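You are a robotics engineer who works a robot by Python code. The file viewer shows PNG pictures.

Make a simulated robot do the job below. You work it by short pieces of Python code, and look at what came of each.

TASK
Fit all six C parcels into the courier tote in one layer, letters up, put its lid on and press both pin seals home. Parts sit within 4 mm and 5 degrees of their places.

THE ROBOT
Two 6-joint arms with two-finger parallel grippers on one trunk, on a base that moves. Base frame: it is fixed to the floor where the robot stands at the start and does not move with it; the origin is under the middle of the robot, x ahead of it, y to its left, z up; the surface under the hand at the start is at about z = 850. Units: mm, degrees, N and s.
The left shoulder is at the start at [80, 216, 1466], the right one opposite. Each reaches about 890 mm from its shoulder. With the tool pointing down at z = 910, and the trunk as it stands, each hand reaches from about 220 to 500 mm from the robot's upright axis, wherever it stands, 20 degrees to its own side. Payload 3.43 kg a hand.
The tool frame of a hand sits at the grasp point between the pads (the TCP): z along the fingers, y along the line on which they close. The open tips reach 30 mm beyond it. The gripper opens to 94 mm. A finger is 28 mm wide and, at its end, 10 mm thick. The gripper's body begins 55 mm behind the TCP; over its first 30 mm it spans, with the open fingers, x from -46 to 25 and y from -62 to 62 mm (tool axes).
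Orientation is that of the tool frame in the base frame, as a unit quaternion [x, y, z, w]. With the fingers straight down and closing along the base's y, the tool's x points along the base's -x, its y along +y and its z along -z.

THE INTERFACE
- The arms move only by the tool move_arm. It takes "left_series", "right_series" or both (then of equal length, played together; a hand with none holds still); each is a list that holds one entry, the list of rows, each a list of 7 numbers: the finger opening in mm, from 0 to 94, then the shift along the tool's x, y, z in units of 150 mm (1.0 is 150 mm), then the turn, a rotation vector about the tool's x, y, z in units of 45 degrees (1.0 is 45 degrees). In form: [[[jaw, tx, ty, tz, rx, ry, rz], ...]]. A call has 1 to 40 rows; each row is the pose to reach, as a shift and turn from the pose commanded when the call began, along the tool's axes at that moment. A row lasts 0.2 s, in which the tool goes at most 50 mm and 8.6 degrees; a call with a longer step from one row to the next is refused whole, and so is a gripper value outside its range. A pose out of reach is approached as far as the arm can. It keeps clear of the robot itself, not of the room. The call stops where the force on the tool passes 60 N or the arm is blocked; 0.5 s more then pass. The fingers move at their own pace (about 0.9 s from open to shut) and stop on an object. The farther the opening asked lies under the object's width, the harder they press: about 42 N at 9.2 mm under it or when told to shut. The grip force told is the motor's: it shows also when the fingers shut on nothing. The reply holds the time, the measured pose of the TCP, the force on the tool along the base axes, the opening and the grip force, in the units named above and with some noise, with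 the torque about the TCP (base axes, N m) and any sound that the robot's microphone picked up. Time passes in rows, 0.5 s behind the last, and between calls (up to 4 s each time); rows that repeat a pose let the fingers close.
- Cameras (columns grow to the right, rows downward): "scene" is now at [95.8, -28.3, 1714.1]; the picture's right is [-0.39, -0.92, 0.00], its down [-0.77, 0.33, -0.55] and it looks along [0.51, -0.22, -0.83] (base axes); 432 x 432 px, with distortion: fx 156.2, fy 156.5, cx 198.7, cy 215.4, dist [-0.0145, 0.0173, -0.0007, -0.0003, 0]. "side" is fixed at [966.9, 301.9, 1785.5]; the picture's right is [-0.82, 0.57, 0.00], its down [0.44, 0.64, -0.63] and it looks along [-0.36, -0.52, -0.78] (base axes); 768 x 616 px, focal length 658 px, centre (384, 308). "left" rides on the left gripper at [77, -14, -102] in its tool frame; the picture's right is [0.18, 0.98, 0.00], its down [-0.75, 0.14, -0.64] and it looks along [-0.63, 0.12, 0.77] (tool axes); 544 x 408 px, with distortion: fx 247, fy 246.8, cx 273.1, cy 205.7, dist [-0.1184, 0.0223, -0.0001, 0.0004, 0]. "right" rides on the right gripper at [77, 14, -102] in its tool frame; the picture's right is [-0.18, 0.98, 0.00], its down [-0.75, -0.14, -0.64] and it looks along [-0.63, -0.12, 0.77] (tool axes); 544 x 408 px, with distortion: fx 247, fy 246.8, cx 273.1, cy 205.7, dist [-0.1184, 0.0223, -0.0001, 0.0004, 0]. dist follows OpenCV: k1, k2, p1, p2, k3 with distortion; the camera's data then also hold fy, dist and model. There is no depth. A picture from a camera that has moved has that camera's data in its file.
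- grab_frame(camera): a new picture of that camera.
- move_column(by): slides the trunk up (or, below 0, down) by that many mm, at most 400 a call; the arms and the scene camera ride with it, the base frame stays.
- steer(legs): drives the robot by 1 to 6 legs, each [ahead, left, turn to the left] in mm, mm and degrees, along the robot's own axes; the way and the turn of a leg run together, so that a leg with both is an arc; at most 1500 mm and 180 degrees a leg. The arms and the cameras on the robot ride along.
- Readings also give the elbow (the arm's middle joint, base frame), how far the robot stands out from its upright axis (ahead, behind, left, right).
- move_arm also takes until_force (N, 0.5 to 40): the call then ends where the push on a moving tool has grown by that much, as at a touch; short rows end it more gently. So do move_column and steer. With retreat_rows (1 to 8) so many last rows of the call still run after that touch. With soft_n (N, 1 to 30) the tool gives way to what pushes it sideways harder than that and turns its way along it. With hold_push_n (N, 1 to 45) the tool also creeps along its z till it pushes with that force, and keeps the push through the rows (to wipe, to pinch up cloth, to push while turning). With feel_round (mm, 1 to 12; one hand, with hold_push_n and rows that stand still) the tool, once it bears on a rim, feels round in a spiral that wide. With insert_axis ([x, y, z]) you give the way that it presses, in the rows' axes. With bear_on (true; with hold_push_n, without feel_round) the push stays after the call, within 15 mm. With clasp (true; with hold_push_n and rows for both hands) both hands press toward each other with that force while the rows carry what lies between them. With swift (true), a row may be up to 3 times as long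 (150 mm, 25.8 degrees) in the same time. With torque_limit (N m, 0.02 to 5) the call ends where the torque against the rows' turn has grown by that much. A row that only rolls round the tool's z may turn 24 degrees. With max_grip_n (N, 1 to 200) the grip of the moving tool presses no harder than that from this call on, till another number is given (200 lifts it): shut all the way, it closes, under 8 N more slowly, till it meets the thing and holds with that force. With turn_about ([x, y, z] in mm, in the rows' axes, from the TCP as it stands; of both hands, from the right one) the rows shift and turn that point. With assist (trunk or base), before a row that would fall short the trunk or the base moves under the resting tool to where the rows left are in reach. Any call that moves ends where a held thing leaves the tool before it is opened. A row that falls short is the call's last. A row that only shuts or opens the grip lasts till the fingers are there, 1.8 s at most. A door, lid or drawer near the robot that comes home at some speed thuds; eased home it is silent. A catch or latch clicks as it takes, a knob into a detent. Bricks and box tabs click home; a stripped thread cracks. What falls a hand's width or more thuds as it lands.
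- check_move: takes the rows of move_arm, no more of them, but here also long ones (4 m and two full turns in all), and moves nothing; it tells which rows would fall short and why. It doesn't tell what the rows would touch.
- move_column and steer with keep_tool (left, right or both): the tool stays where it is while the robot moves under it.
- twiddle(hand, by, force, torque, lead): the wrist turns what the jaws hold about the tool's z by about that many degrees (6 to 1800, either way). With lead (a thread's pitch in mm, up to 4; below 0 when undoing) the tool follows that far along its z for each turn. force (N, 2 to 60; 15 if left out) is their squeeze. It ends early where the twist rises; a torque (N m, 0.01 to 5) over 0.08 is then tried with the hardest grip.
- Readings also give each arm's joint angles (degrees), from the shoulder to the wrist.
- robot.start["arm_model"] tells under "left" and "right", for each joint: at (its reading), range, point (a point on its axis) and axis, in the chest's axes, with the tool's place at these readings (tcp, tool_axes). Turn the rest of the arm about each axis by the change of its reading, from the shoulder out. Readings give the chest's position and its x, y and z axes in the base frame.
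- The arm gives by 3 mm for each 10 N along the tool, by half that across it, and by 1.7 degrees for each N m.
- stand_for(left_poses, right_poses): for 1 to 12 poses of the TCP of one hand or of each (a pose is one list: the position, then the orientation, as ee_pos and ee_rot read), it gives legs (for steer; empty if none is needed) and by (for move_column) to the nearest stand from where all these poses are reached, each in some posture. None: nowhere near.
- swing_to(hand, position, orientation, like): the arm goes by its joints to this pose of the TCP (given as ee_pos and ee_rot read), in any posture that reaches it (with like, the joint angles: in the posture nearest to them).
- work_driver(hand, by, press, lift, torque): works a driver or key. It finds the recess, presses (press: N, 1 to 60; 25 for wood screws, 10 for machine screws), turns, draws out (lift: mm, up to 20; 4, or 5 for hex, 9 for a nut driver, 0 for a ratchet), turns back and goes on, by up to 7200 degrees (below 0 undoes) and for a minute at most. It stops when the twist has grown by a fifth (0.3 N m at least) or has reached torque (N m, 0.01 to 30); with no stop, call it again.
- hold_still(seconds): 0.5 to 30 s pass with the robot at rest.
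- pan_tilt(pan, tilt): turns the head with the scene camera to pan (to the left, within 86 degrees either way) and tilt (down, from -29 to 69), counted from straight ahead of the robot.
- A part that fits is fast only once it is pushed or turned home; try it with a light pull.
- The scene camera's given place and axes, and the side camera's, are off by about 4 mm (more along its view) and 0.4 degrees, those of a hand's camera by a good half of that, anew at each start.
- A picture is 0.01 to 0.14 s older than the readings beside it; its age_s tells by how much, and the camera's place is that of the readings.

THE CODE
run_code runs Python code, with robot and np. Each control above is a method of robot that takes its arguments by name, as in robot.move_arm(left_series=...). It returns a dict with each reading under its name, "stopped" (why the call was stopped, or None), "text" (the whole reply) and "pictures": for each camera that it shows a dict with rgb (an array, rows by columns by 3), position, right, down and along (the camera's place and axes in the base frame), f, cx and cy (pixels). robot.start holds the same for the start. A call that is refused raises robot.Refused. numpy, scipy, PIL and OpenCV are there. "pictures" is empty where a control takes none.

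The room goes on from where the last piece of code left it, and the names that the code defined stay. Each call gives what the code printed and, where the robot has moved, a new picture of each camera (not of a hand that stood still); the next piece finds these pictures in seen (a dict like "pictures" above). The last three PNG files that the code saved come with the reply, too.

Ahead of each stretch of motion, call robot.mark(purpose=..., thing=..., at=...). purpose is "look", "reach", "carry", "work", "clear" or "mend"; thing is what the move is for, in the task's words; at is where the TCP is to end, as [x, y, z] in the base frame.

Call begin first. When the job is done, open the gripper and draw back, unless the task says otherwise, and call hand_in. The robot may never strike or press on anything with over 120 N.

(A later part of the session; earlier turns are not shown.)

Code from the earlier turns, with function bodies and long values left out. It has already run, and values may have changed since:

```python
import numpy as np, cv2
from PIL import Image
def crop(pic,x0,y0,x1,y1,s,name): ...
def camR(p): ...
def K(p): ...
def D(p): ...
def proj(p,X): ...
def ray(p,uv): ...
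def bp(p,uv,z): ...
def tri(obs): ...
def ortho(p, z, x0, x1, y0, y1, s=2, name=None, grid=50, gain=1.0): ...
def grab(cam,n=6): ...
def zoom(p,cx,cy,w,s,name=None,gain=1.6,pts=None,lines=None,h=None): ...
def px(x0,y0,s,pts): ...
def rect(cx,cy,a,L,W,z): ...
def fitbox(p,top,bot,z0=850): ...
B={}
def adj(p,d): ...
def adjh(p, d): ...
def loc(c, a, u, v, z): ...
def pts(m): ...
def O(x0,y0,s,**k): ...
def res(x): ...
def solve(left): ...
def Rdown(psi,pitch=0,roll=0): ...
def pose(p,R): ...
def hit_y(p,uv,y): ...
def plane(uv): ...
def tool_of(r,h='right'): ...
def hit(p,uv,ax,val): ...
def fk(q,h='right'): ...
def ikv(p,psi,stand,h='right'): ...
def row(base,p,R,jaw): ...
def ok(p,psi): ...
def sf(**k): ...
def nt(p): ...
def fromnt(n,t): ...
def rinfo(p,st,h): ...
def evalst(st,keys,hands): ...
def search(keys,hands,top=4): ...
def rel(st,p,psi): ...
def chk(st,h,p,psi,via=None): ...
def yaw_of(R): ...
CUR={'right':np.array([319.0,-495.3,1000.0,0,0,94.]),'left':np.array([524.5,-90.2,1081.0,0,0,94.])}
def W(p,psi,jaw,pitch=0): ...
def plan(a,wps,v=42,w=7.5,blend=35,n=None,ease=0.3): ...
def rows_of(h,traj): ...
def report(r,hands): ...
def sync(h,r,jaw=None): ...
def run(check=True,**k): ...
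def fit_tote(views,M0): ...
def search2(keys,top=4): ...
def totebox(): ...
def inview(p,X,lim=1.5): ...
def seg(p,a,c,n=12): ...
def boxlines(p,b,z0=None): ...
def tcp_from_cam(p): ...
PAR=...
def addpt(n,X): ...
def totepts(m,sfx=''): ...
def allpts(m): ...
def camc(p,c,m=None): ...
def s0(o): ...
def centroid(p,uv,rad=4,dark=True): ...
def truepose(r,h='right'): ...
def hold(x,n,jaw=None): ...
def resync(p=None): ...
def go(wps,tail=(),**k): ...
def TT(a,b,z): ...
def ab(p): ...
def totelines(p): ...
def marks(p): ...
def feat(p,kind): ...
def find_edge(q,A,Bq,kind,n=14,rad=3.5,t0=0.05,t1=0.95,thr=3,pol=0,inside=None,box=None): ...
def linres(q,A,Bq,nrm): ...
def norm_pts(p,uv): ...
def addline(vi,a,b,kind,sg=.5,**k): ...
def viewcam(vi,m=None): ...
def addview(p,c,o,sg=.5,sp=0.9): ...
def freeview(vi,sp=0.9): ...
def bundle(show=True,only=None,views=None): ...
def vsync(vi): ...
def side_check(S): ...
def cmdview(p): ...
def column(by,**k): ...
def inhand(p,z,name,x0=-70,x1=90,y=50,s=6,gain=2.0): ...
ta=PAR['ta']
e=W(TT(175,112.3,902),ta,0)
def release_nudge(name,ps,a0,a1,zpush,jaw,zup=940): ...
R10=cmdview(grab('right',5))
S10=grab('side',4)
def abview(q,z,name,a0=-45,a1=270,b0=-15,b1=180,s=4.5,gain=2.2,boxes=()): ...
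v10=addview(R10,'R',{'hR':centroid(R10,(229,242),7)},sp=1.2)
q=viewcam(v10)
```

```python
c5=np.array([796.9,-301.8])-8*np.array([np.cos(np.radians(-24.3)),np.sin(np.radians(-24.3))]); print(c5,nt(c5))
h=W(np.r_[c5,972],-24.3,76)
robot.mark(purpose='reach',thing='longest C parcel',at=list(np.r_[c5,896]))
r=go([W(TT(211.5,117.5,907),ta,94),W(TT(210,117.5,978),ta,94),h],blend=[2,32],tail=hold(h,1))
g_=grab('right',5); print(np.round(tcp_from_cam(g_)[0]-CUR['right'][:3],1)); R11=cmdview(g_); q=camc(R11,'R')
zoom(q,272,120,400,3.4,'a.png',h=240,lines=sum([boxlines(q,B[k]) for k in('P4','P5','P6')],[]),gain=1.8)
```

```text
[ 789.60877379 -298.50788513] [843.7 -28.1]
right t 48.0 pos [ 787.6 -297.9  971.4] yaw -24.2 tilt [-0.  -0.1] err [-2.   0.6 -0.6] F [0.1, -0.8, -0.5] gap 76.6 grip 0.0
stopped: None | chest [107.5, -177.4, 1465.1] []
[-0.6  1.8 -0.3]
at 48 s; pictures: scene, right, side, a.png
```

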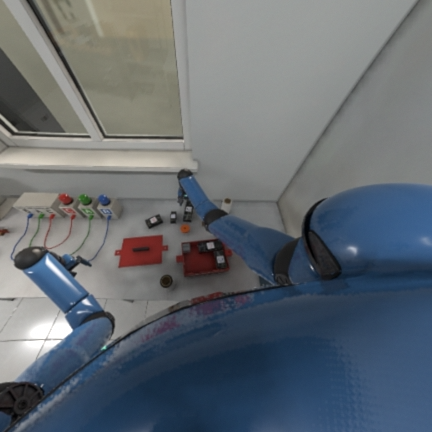

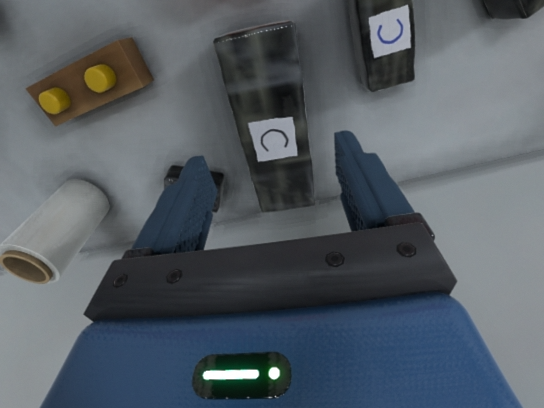

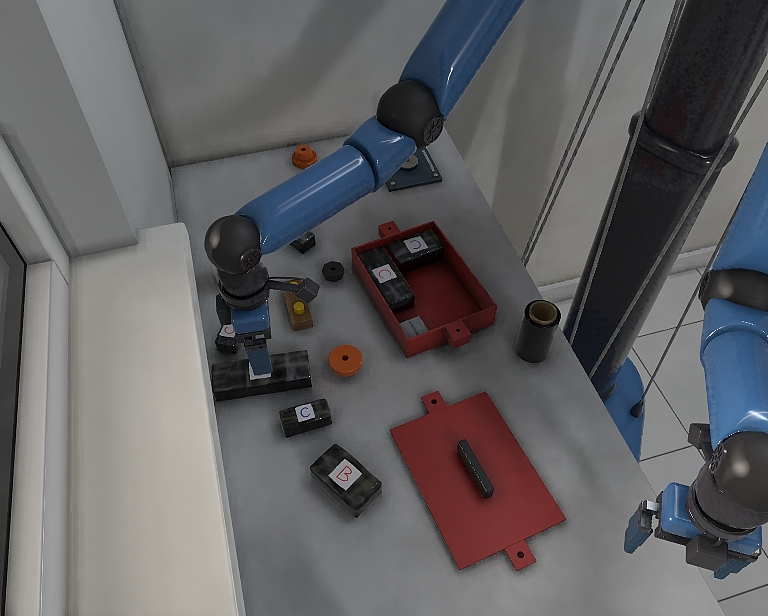

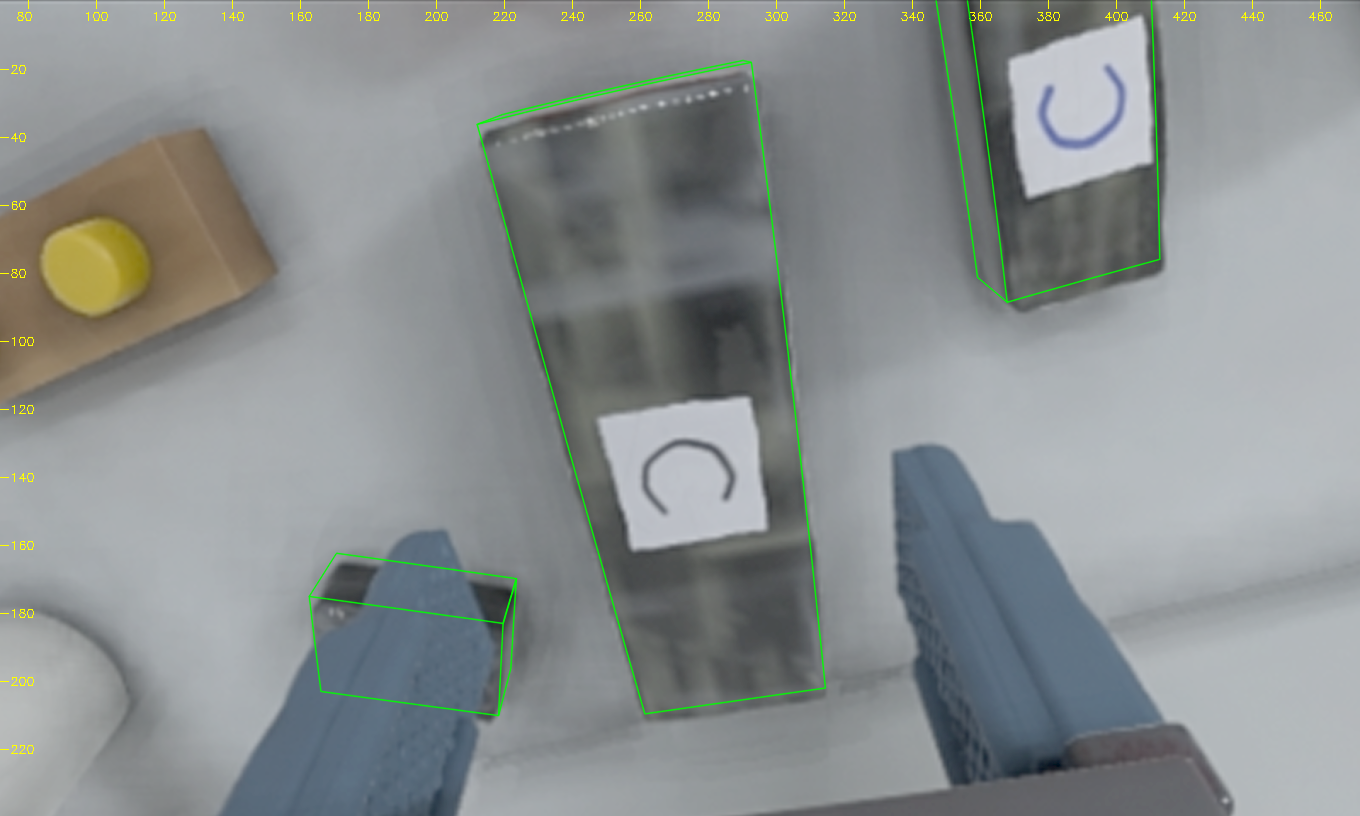

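```python
robot.mark(purpose='reach',thing='longest C parcel',at=list(np.r_[c5,896]))
r=column(-76)
r=go([],tail=hold(CUR['right'],1,0),max_grip_n=22)
R12=cmdview(grab('right',5)); inhand(R12,15.5,'a.png',x1=90,s=7)
```

```text
right t 49.5 pos [ 788.3 -297.6  895.5] yaw -24.2 tilt [-0.  -0.1] err [-1.3  0.9 -0.5] F [-0.3, -0.8, 0.4] gap 76.6 grip 0.0
stopped: None | chest [107.3, -178.0, 1389.8] []
right t 50.9 pos [ 788.9 -297.7  896.7] yaw -24.2 tilt [-0.  -0.1] err [-0.7  0.8  0.7] F [-0.6, 0.1, 2.7] gap 59.3 grip 20.2
stopped: None | chest [106.9, -178.7, 1391.5] ['left_mean force: [-0.01, -0.14, 0.11]', 'right_mean force: [-0.35, -0.34, 0.99]']
at 51 s; pictures: scene, right, left, side, a.png
```

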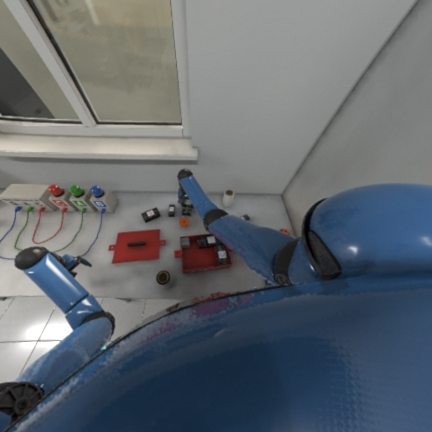

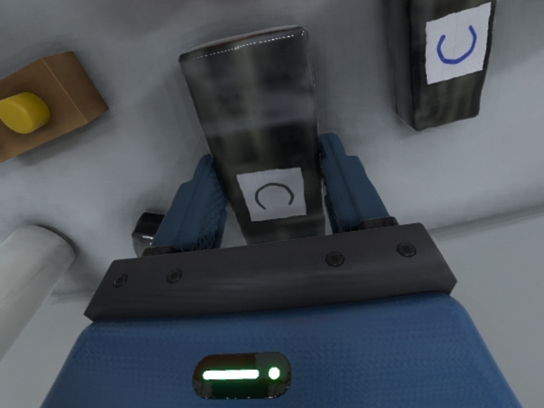

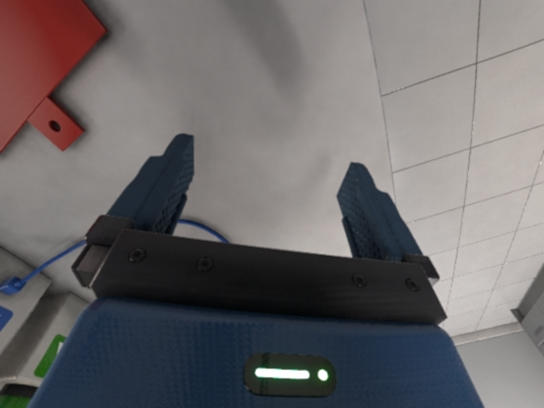

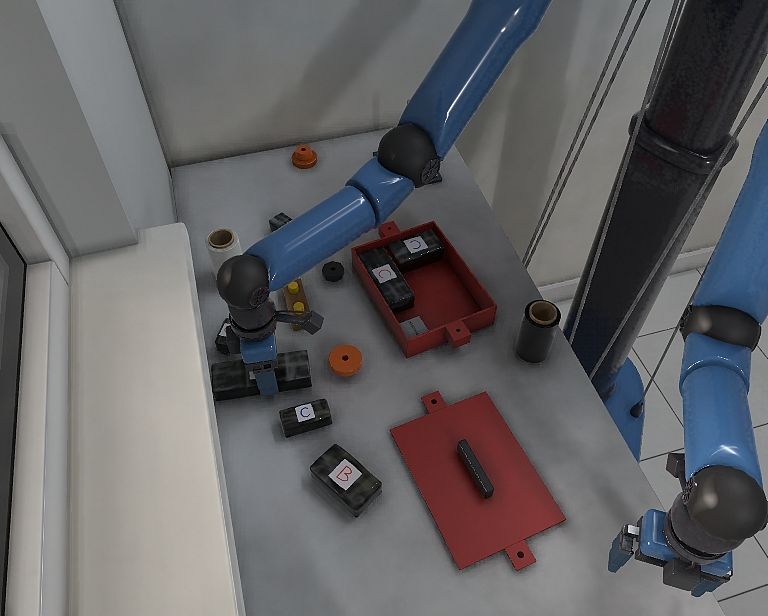

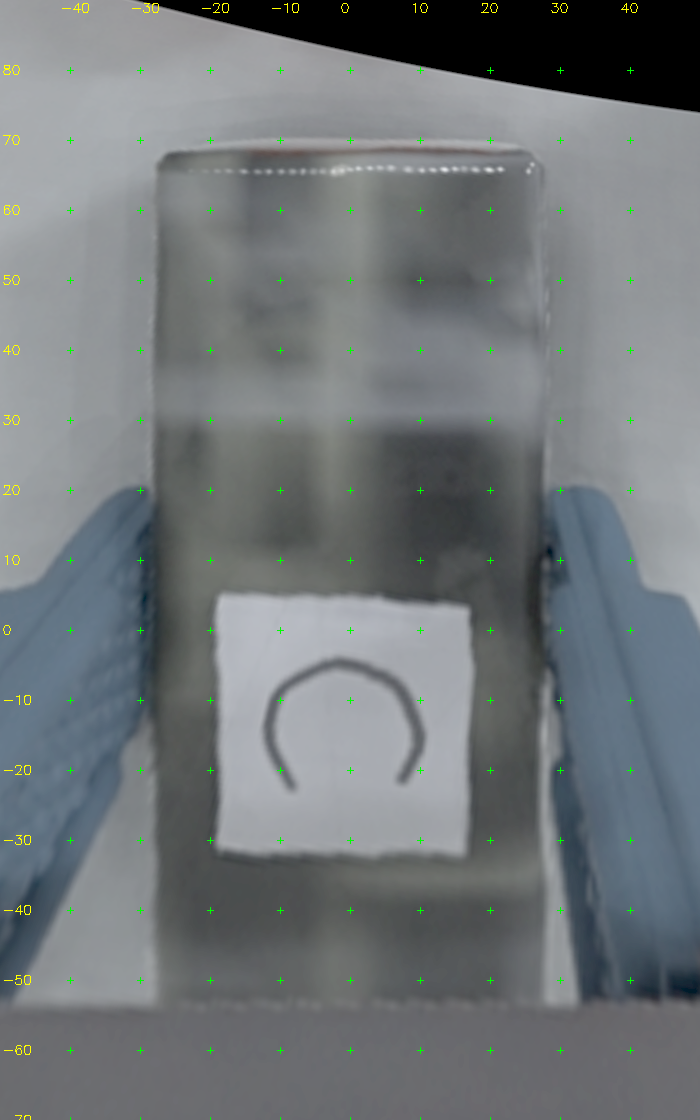

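```python
h=W(TT(73,114.3,955),ta-90,0)
robot.mark(purpose='carry',thing='longest C parcel into the tote',at=list(TT(73,114.3,900)))
r=column(76)
r=go([W([690,-285,978],-35,0),W(TT(73,100,975),ta-86,0),h],blend=[80,22],tail=hold(h,2))
g_=grab('right',5); print(np.round(tcp_from_cam(g_)[0]-CUR['right'][:3],1)); R13=cmdview(g_); S13=grab('side',4); side_check(S13)
q=camc(R13,'R'); zoom(q,272,130,400,3.4,'a.png',h=260,lines=totelines(q),pts=marks(q),gain=2)
```

```text
right t 52.3 pos [ 787.9 -295.6  972.2] yaw -24.2 tilt [-0.1 -0.1] err [-1.7  2.9  0.2] F [0.5, -0.3, -0.7] gap 59.3 grip 20.5
stopped: None | chest [106.8, -177.8, 1464.7] []
right t 55.6 pos [ 443.6 -254.3  955.4] yaw -99.4 tilt [-0.2 -0.1] err [-2.4  2.   0.4] F [0.0, -0.4, -1.7] gap 59.3 grip 19.8
stopped: None | chest [106.9, -177.8, 1464.7] ['left_mean force: [-0.42, 0.18, 0.4]', 'right_mean force: [-0.23, 0.01, -1.76]']
[-2.5  2.3  1.4]
tFR tNR [-0.3 -0.3 -0.3 -0.4 -0.6 -1.2]
tNR tNL [-1.5  2.6  2.9 -0.1]
bFR bFL [ 0.1  0.2  0.1  0.1  0.1 -0.2]
bFL bNL [ 0.1  0.1  0.1  0.1  0.2 -0. ]
bFL bNL [0.1 0.2 0.2 0.2 0.2 0.1]
hL [-0.41  0.02]
hR [-0.08 -0.06]
at 56 s; pictures: scene, right, left, side, a.png
```

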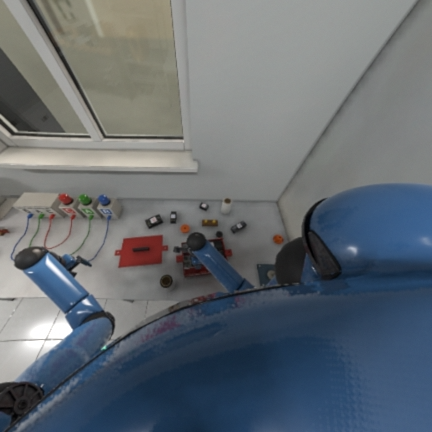

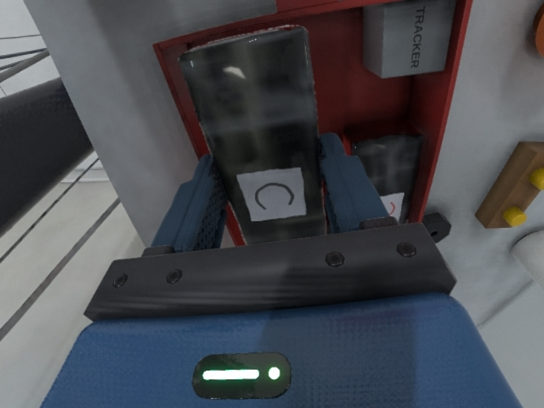

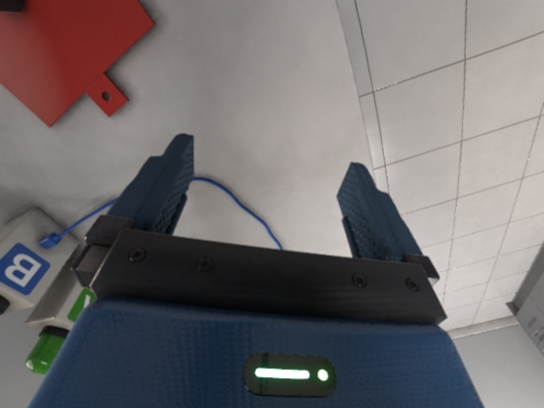

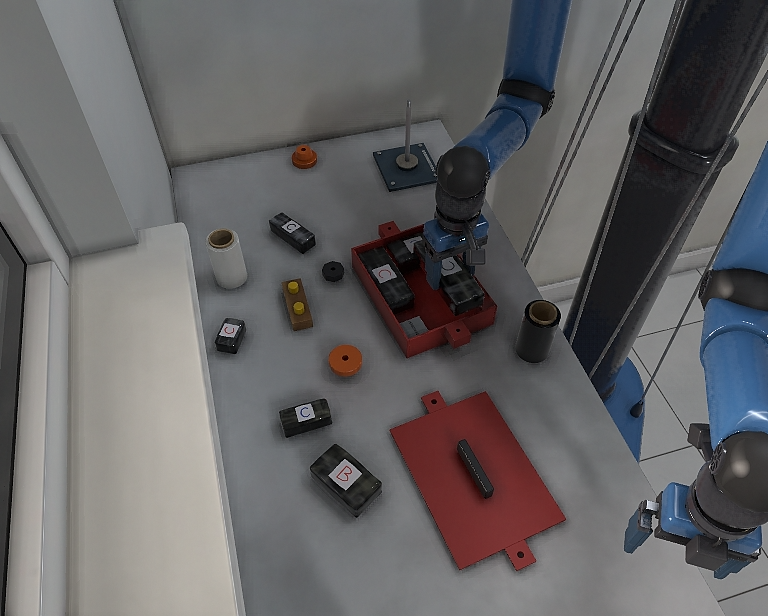

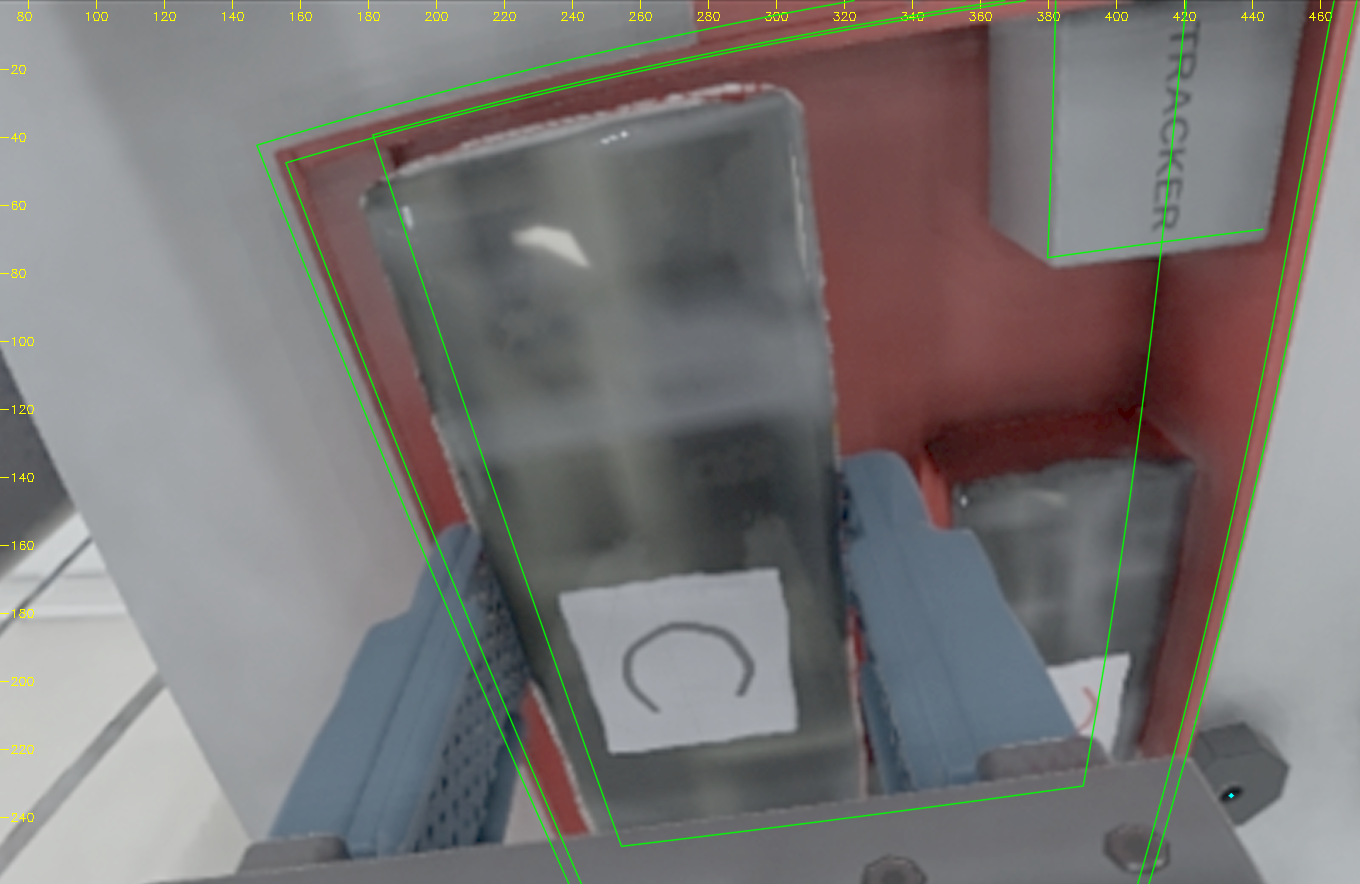

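```python
def fitview(vi): bundle(only=['V%d_%d'%(vi,i) for i in range(6)],views=[vi])
v13=addview(R13,'R',{**O(72,0,3.4,tNL=(272,149),trk=(1053,267),trkF=(1264,240)),'nut':centroid(R13,(434,233),5)},sp=2)
fitview(v13)
addline(v13,'tFR','tFL','red',n=30,box=(0,544,0,205)); addline(v13,'tNR','tNL','red',n=30,box=(0,544,50,150)); addline(v13,'tFL','tNL','red',n=30,box=(160,270,0,150))
fitview(v13); vsync(v13)
q=viewcam(v13); zoom(q,272,130,400,3.4,'a.png',h=260,lines=totelines(q),pts=marks(q),gain=2)
print('P2 left end',ab(bp(q,px(72,0,3.4,[(975,478),(1080,460),(1185,457)]),886)))
```

```text
V13_0 -1.28(0.4), V13_1 2.09(0.4), V13_2 1.26(0.4), V13_3 -0.02(0.1), V13_4 0.00(0.1), V13_5 0.12(0.1)
rms 0.5987933083608509 []
13 tFR tFL [-0.  -0.1 -0.1 -0.  -0.1 -0.1 -0.1 -0.1 -0.1 -0.1 -0.1  0.1 -0.   0.1
  0.1  0.2  0.3  0.3  0.4  0.4]
13 tNR tNL [-0.  -0.1  0.1 -0.1  0.  -0.1 -0.1 -0.1]
13 tFL tNL [0.9 0.7 0.9 1.  0.7 0.8 1.  0.8 1.  0.9 0.8]
V13_0 -1.34(0.4), V13_1 1.85(0.3), V13_2 1.19(0.2), V13_3 -0.02(0.1), V13_4 0.01(0.1), V13_5 0.17(0.1)
rms 0.523275594487444 []
true [ 444.8 -254.6  956.2] yaw -99.21 tilt [-0.01 -0.02] diff [-1.1  1.7  1.2] 0.17
ab [ 71.5 115.7]
P2 left end [[86.0830894  51.72087302]
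 [85.36877103 28.27479675]
 [88.17811524  4.00269226]]
at 56 s; pictures: a.png
```

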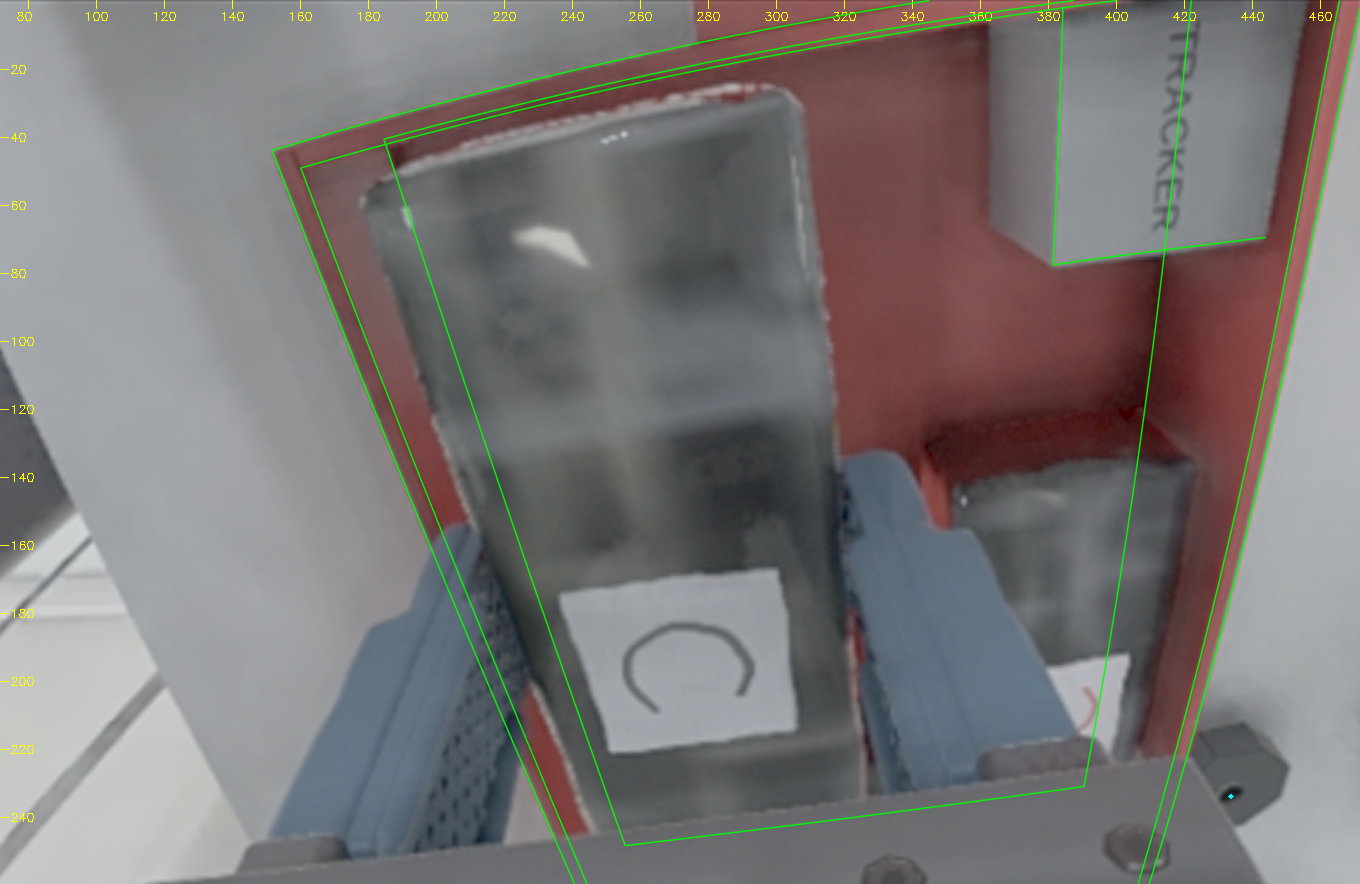

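```python
e=W(TT(73,114.3,900.8),ta-90,0)
robot.mark(purpose='carry',thing='longest C parcel into the tote',at=list(e[:3]))
r=go([W(TT(73,114.3,951),ta-90,0),e],blend=2,v=6,tail=hold(e,2),until_force=7)
```

```text
right t 58.8 pos [ 446.1 -257.1  901.6] yaw -99.7 tilt [0.1 0.1] err [ 0.1 -0.8  0.8] F [-1.4, 1.1, 2.4] gap 59.3 grip 19.8
stopped: None | chest [106.3, -177.6, 1464.7] ['left_mean force: [-0.3, 0.08, 0.03]', 'right_mean force: [-0.68, 0.4, 2.55]']
at 59 s; pictures: scene, right, side
```

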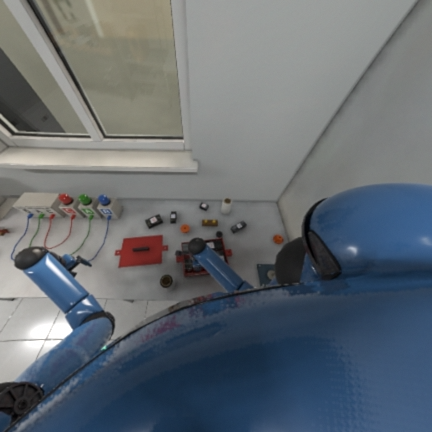

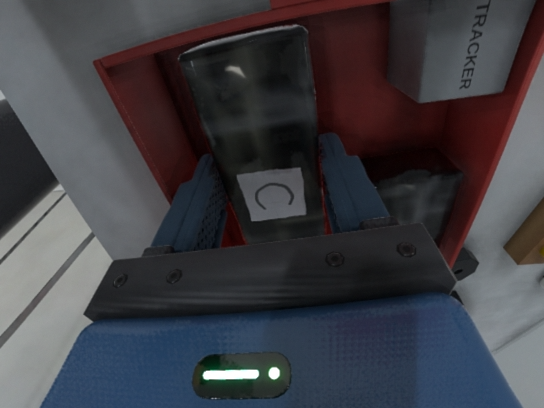

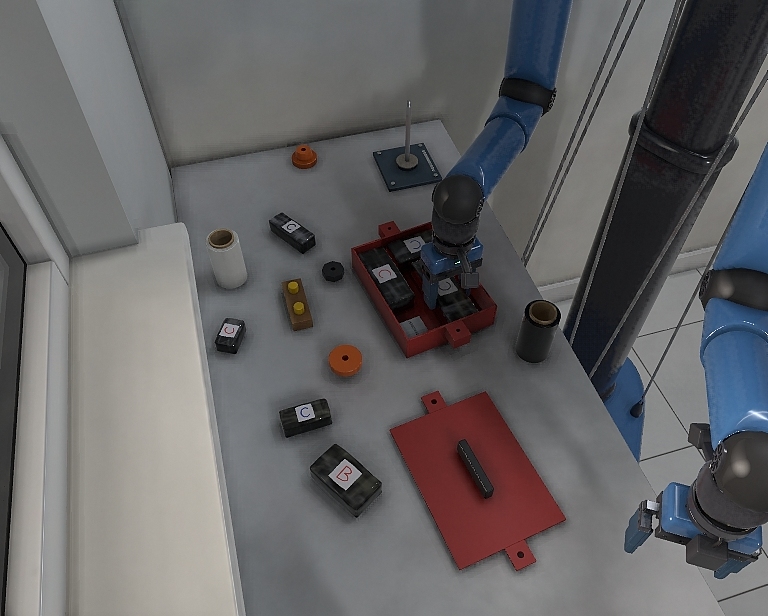

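```python
r=release_nudge('longest C parcel',ta-90,(82,128.6),(82,153.1),901,65)
R14=cmdview(grab('right',5)); S14=grab('side',4); side_check(S14)
q=camc(R14,'R'); zoom(q,340,130,400,3.4,'a.png',h=260,lines=totelines(q),pts=marks(q),gain=2)
```

```text
right t 61.7 pos [ 429.8 -263.1  939.6] yaw -99.8 tilt [0. 0.] err [-0.6 -0.2 -0.4] F [0.2, 0.9, 0.3] gap 93.9 grip 0.1
stopped: None | chest [106.8, -177.6, 1464.7] []
right t 65.4 pos [ 406.6 -259.4  900.6] yaw -99.7 tilt [ 0.2 -0. ] err [ 0.4 -0.5 -0.4] F [0.0, -0.6, 0.2] gap 93.9 grip 0.1
stopped: None | chest [106.7, -177.8, 1464.7] ['left_mean force: [0.13, 0.33, 0.11]', 'right_mean force: [-0.03, 0.68, 0.61]']
tFR tNR [-0.4 -0.4 -0.5 -0.5 -0.4 -0.4]
tNR tNL [-0.3 -0.2 -0.3 -0.2]
bFR bFL [0.  0.1 0.1 0.2 0. ]
bFL bNL [0.1 0.1 0.1 0.1 0.1 0. ]
bFL bNL [ 0.2  0.2  0.1  0.   0.  -0. ]
hL [-0.35  0.02]
hR [-0.08 -0.07]
at 65 s; pictures: scene, right, side, a.png
```

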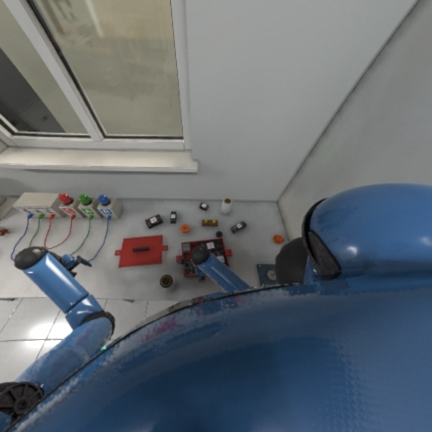

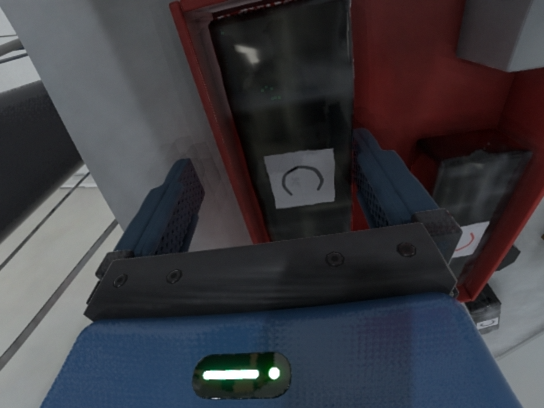

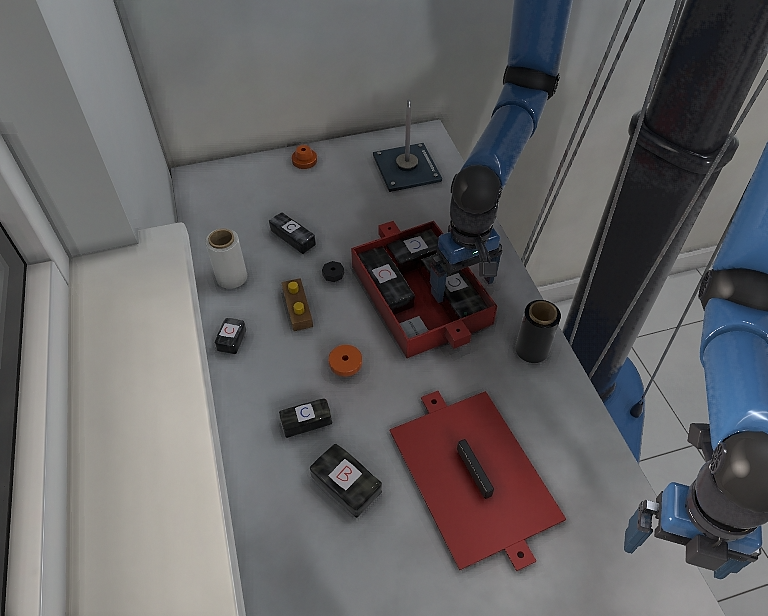

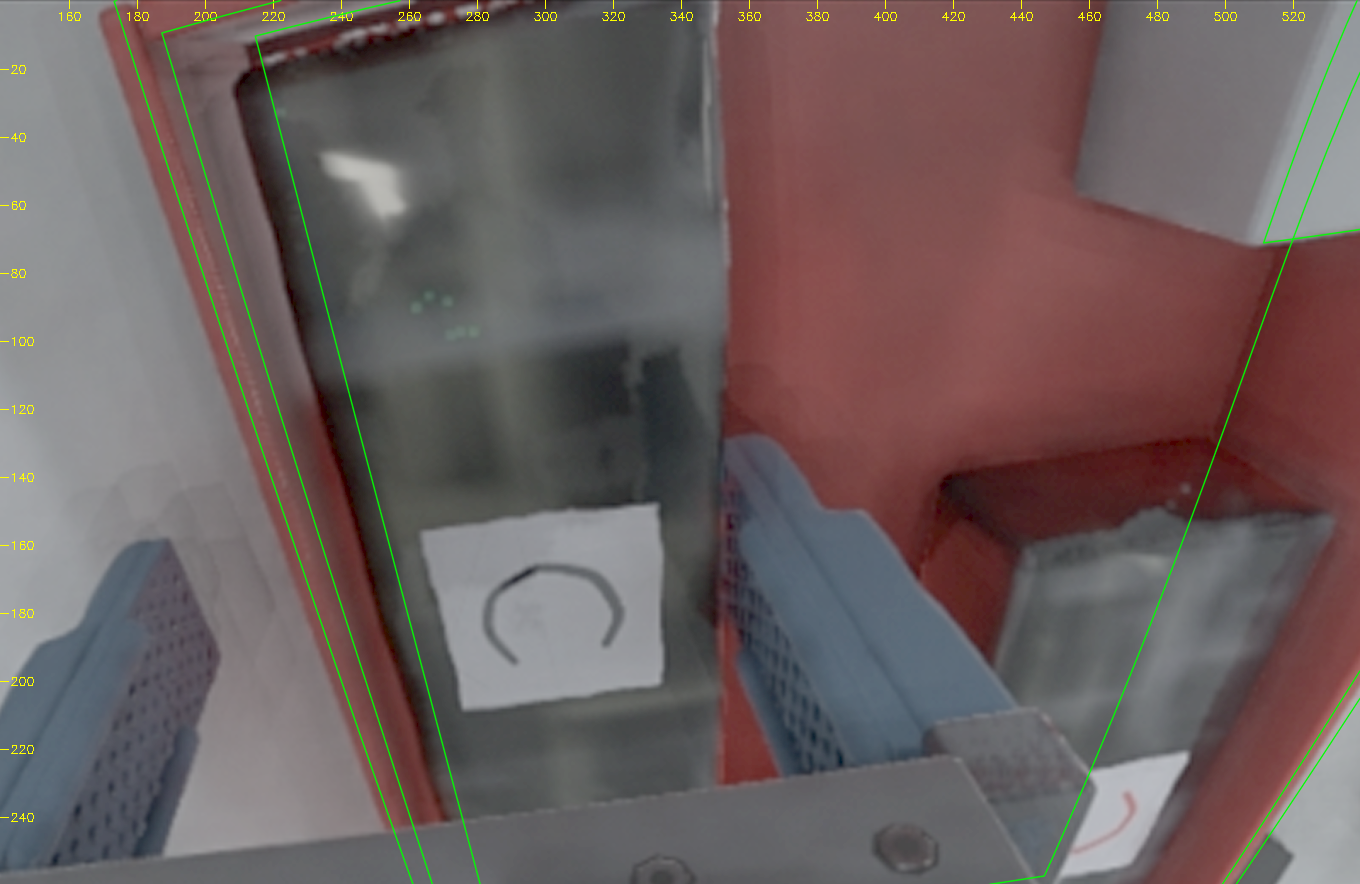

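```python
v14=addview(R14,'R',O(140,0,3.4,tNL=(99,12),trk=(1252,246),trkb=(1077,194)),sp=2)
fitview(v14)
addline(v14,'tFR','tFL','red',n=30,box=(0,544,200,240)); addline(v14,'tNR','tNL','red',n=30,box=(0,544,10,230))
fitview(v14); vsync(v14)
q=viewcam(v14); abview(q,884,'a.png',a0=-15,a1=160,b0=20,b1=190,s=7)
```

```text
V14_0 1.65(0.3), V14_1 0.19(0.2), V14_2 -0.31(0.3), V14_3 -0.01(0.1), V14_4 0.01(0.1), V14_5 -0.09(0.1)
rms 0.5541714203669766 []
14 tFR tFL [-0.6 -0.7 -0.7 -0.8 -0.8]
14 tNR tNL [-0.2 -0.3 -0.2 -0.3 -0.5 -0.5 -0.5 -0.6 -0.7 -0.9 -0.8 -1.  -1.1 -1.2]
V14_0 1.77(0.3), V14_1 0.26(0.2), V14_2 -0.36(0.2), V14_3 -0.07(0.1), V14_4 -0.01(0.1), V14_5 -0.07(0.1)
rms 0.546269702870283 []
true [ 407.9 -258.7  900.7] yaw -99.45 tilt [ 0.01 -0.07] diff [ 1.7  0.2 -0.3] -0.07
ab [ 81.6 151.5]
at 65 s; pictures: a.png
```

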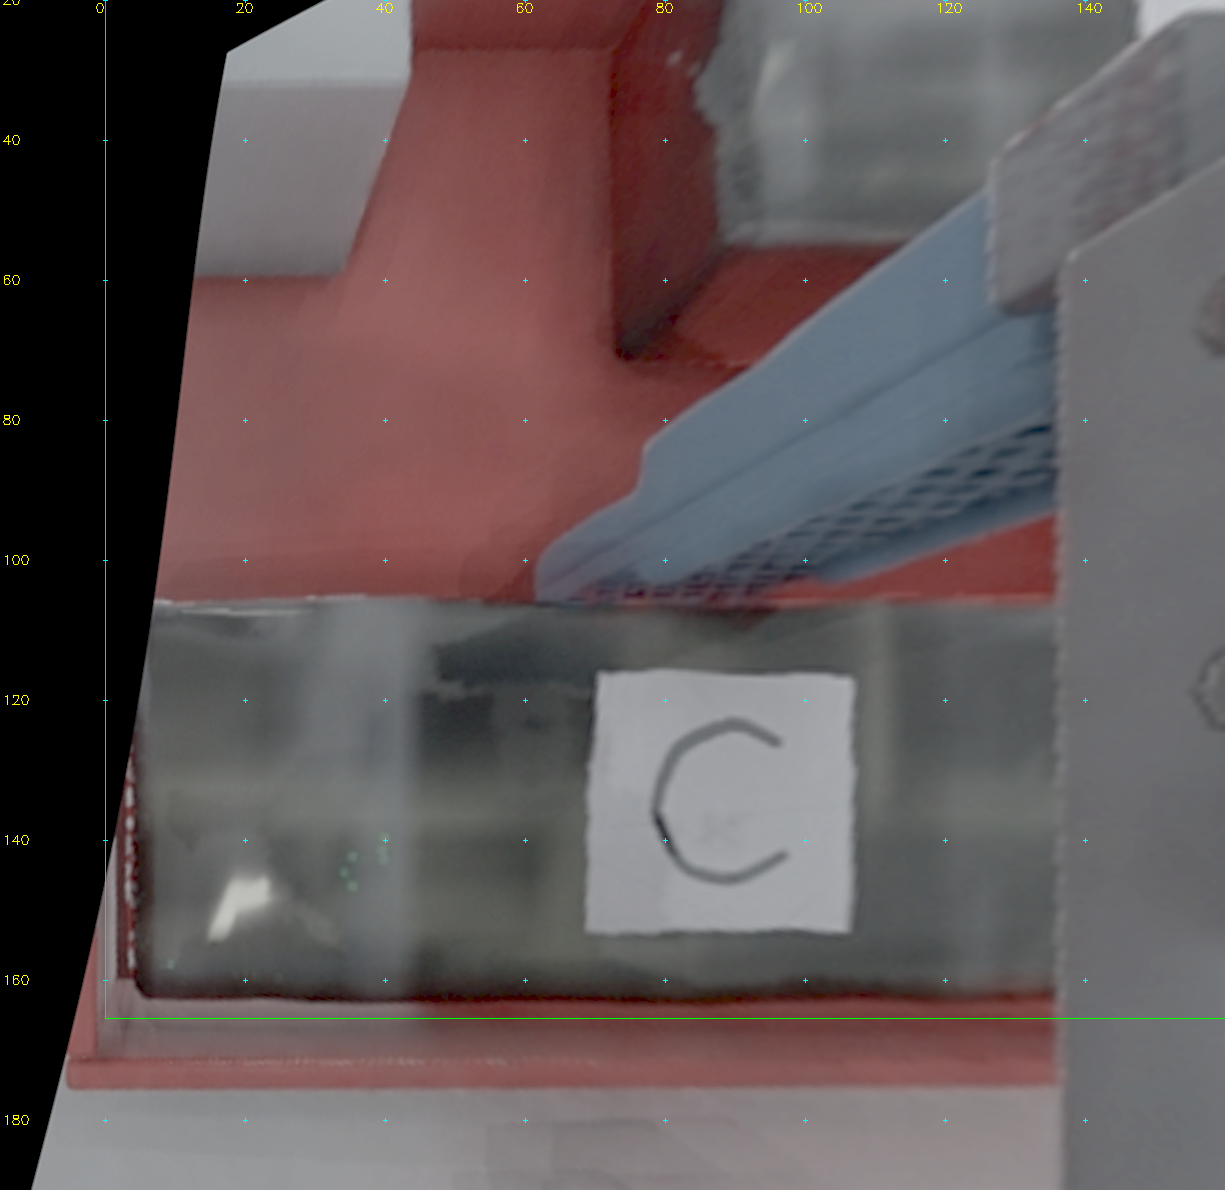

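```python
robot.mark(purpose='work',thing='longest C parcel flush to the wall',at=list(TT(81.6,153.1,901)))
e=W(TT(81.6,153.1,900.7),ta-90,94)
r=go([e],n=2,tail=hold(e,1))
h=W([777.6,-194.1,972],-106.4,94)
robot.mark(purpose='reach',thing='medium C parcel',at=[777.6,-194.1,892])
r=go([W(TT(81.6,150,903),ta-90,94),W(TT(81.6,148,976),ta-90,94),h],blend=[2,32],tail=hold(h,1))
g_=grab('right',5); print(np.round(tcp_from_cam(g_)[0]-CUR['right'][:3],1)); R15=cmdview(g_); q=camc(R15,'R')
zoom(q,272,130,260,5,'a.png',h=200,lines=sum([boxlines(q,B[k]) for k in('P4','P6')],[]),gain=1.8,pts=marks(q))
S15=grab('side',4); side_check(S15); abview(camc(S15,'S'),885,'b.png')
```

```text
right t 66.3 pos [ 404.6 -259.6  900.5] yaw -99.7 tilt [ 0.2 -0. ] err [-1.7 -1.1 -0.2] F [2.2, -1.0, 0.4] gap 93.9 grip 0.1
stopped: None | chest [107.1, -177.8, 1464.7] []
right t 69.3 pos [ 775.9 -194.2  971.9] yaw -106.7 tilt [-0.4  0.1] err [-1.7 -0.1 -0.1] F [-0.3, 1.1, 0.7] gap 93.9 grip 0.0
stopped: None | chest [106.5, -177.7, 1464.7] []
[-1.  -1.3  0.3]
tFR tNR [-0.2 -0.3 -0.3 -0.3 -0.2 -0.2]
tNR tNL [-0.3 -0.3 -0.3 -0.2 -0.3 -0.3]
bFR bFL [ 0.1  0.2  0.1  0.2  0.1 -0.4]
bFL bNL [ 0.1  0.1  0.1  0.1  0.1 -0. ]
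bFL bNL [0.1 0.2 0.2 0.1 0.1 0. ]
hL [-0.37  0.01]
hR [-0.08 -0.09]
at 69 s; pictures: scene, right, side, a.png, b.png
```

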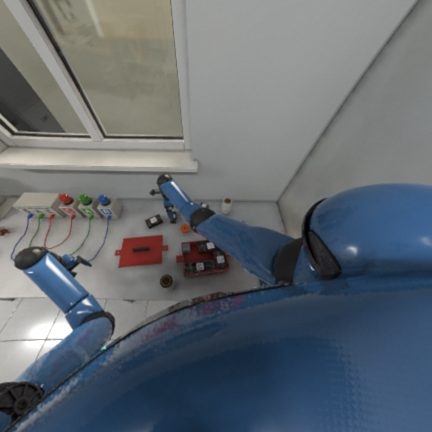

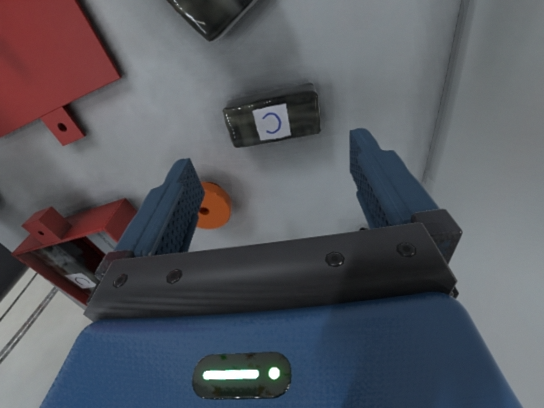

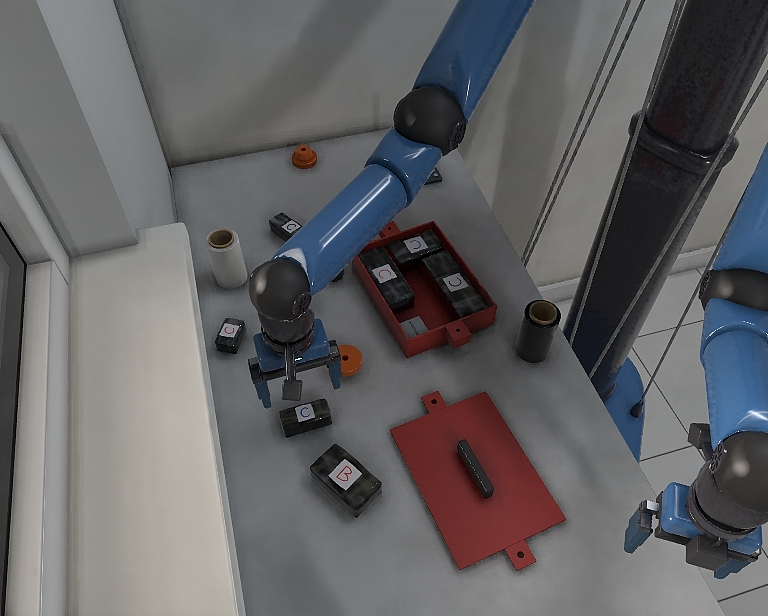

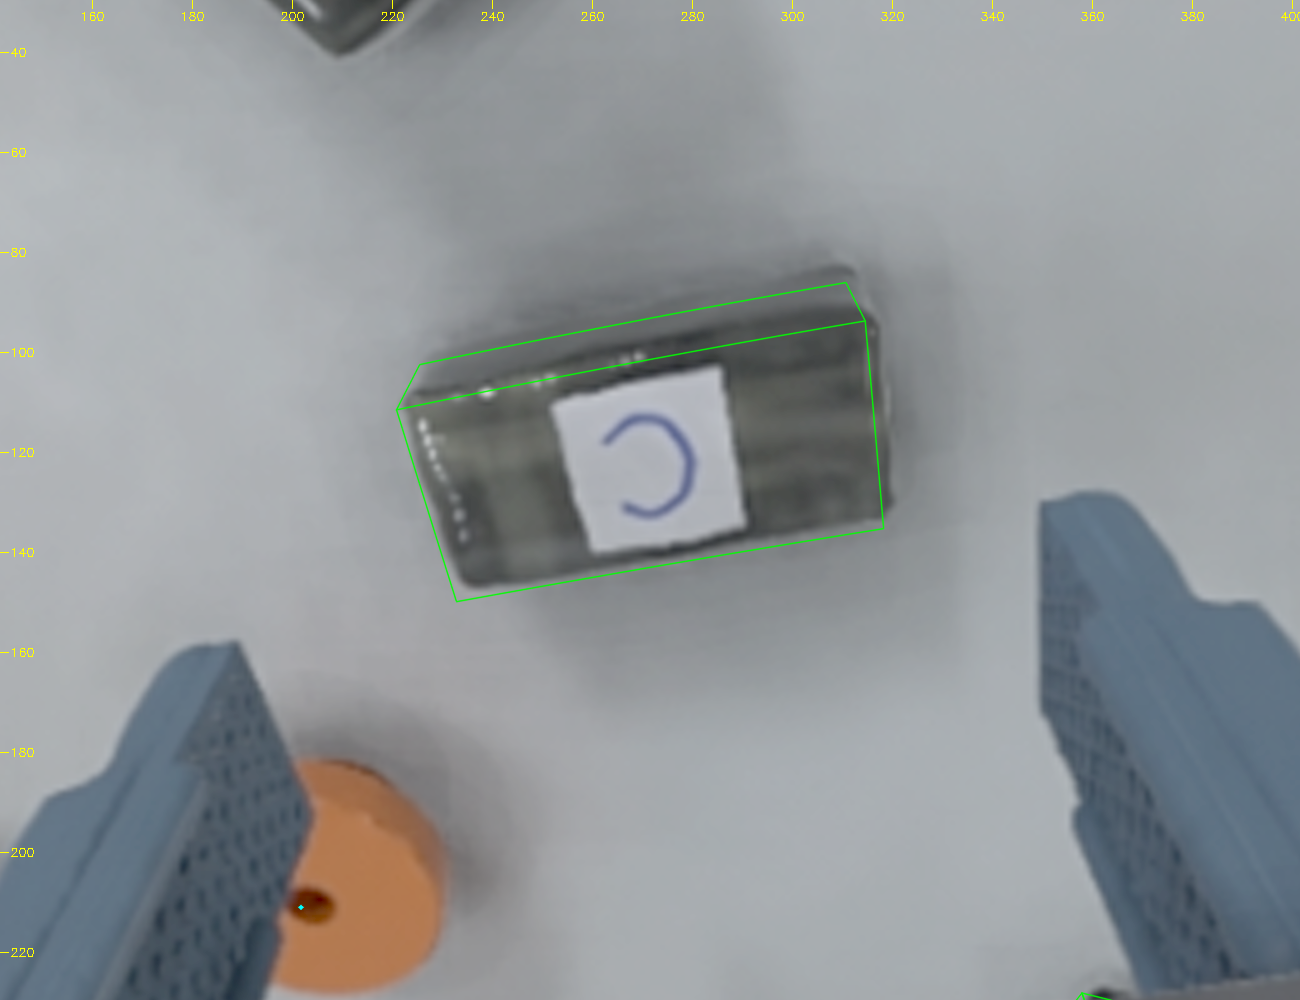

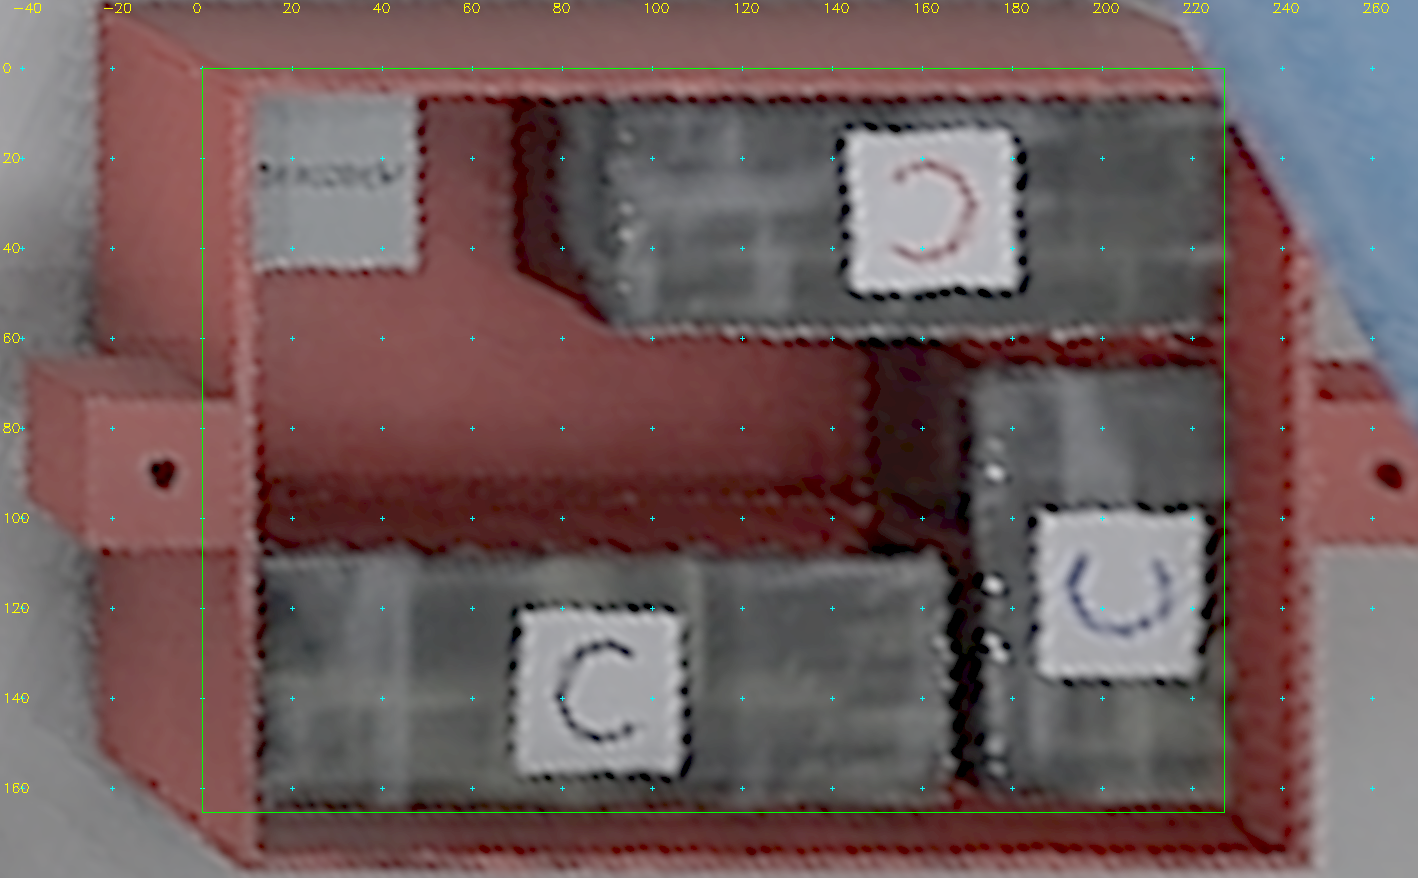

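```python
robot.mark(purpose='reach',thing='medium C parcel',at=[777.6,-194.1,892])
r=column(-80)
r=go([],tail=hold(CUR['right'],1,0),max_grip_n=20)
R16=cmdview(grab('right',5)); inhand(R16,15.5,'a.png',x0=-50,x1=50,y=60,s=9)
```

```text
right t 70.8 pos [ 776.  -193.8  894. ] yaw -106.7 tilt [-0.2  0. ] err [-1.6  0.3  2. ] F [0.2, -0.2, 0.0] gap 93.9 grip 0.0
stopped: None | chest [105.9, -178.4, 1385.3] []
right t 72.4 pos [ 775.6 -194.3  894.3] yaw -106.7 tilt [-0.2  0. ] err [-2.  -0.2  2.3] F [0.8, 0.3, 0.1] gap 79.2 grip 19.9
stopped: None | chest [105.8, -178.3, 1385.3] ['left_mean force: [-0.16, 0.22, 0.24]', 'right_mean force: [0.02, -0.14, 0.55]']
at 72 s; pictures: scene, right, left, side, a.png
```

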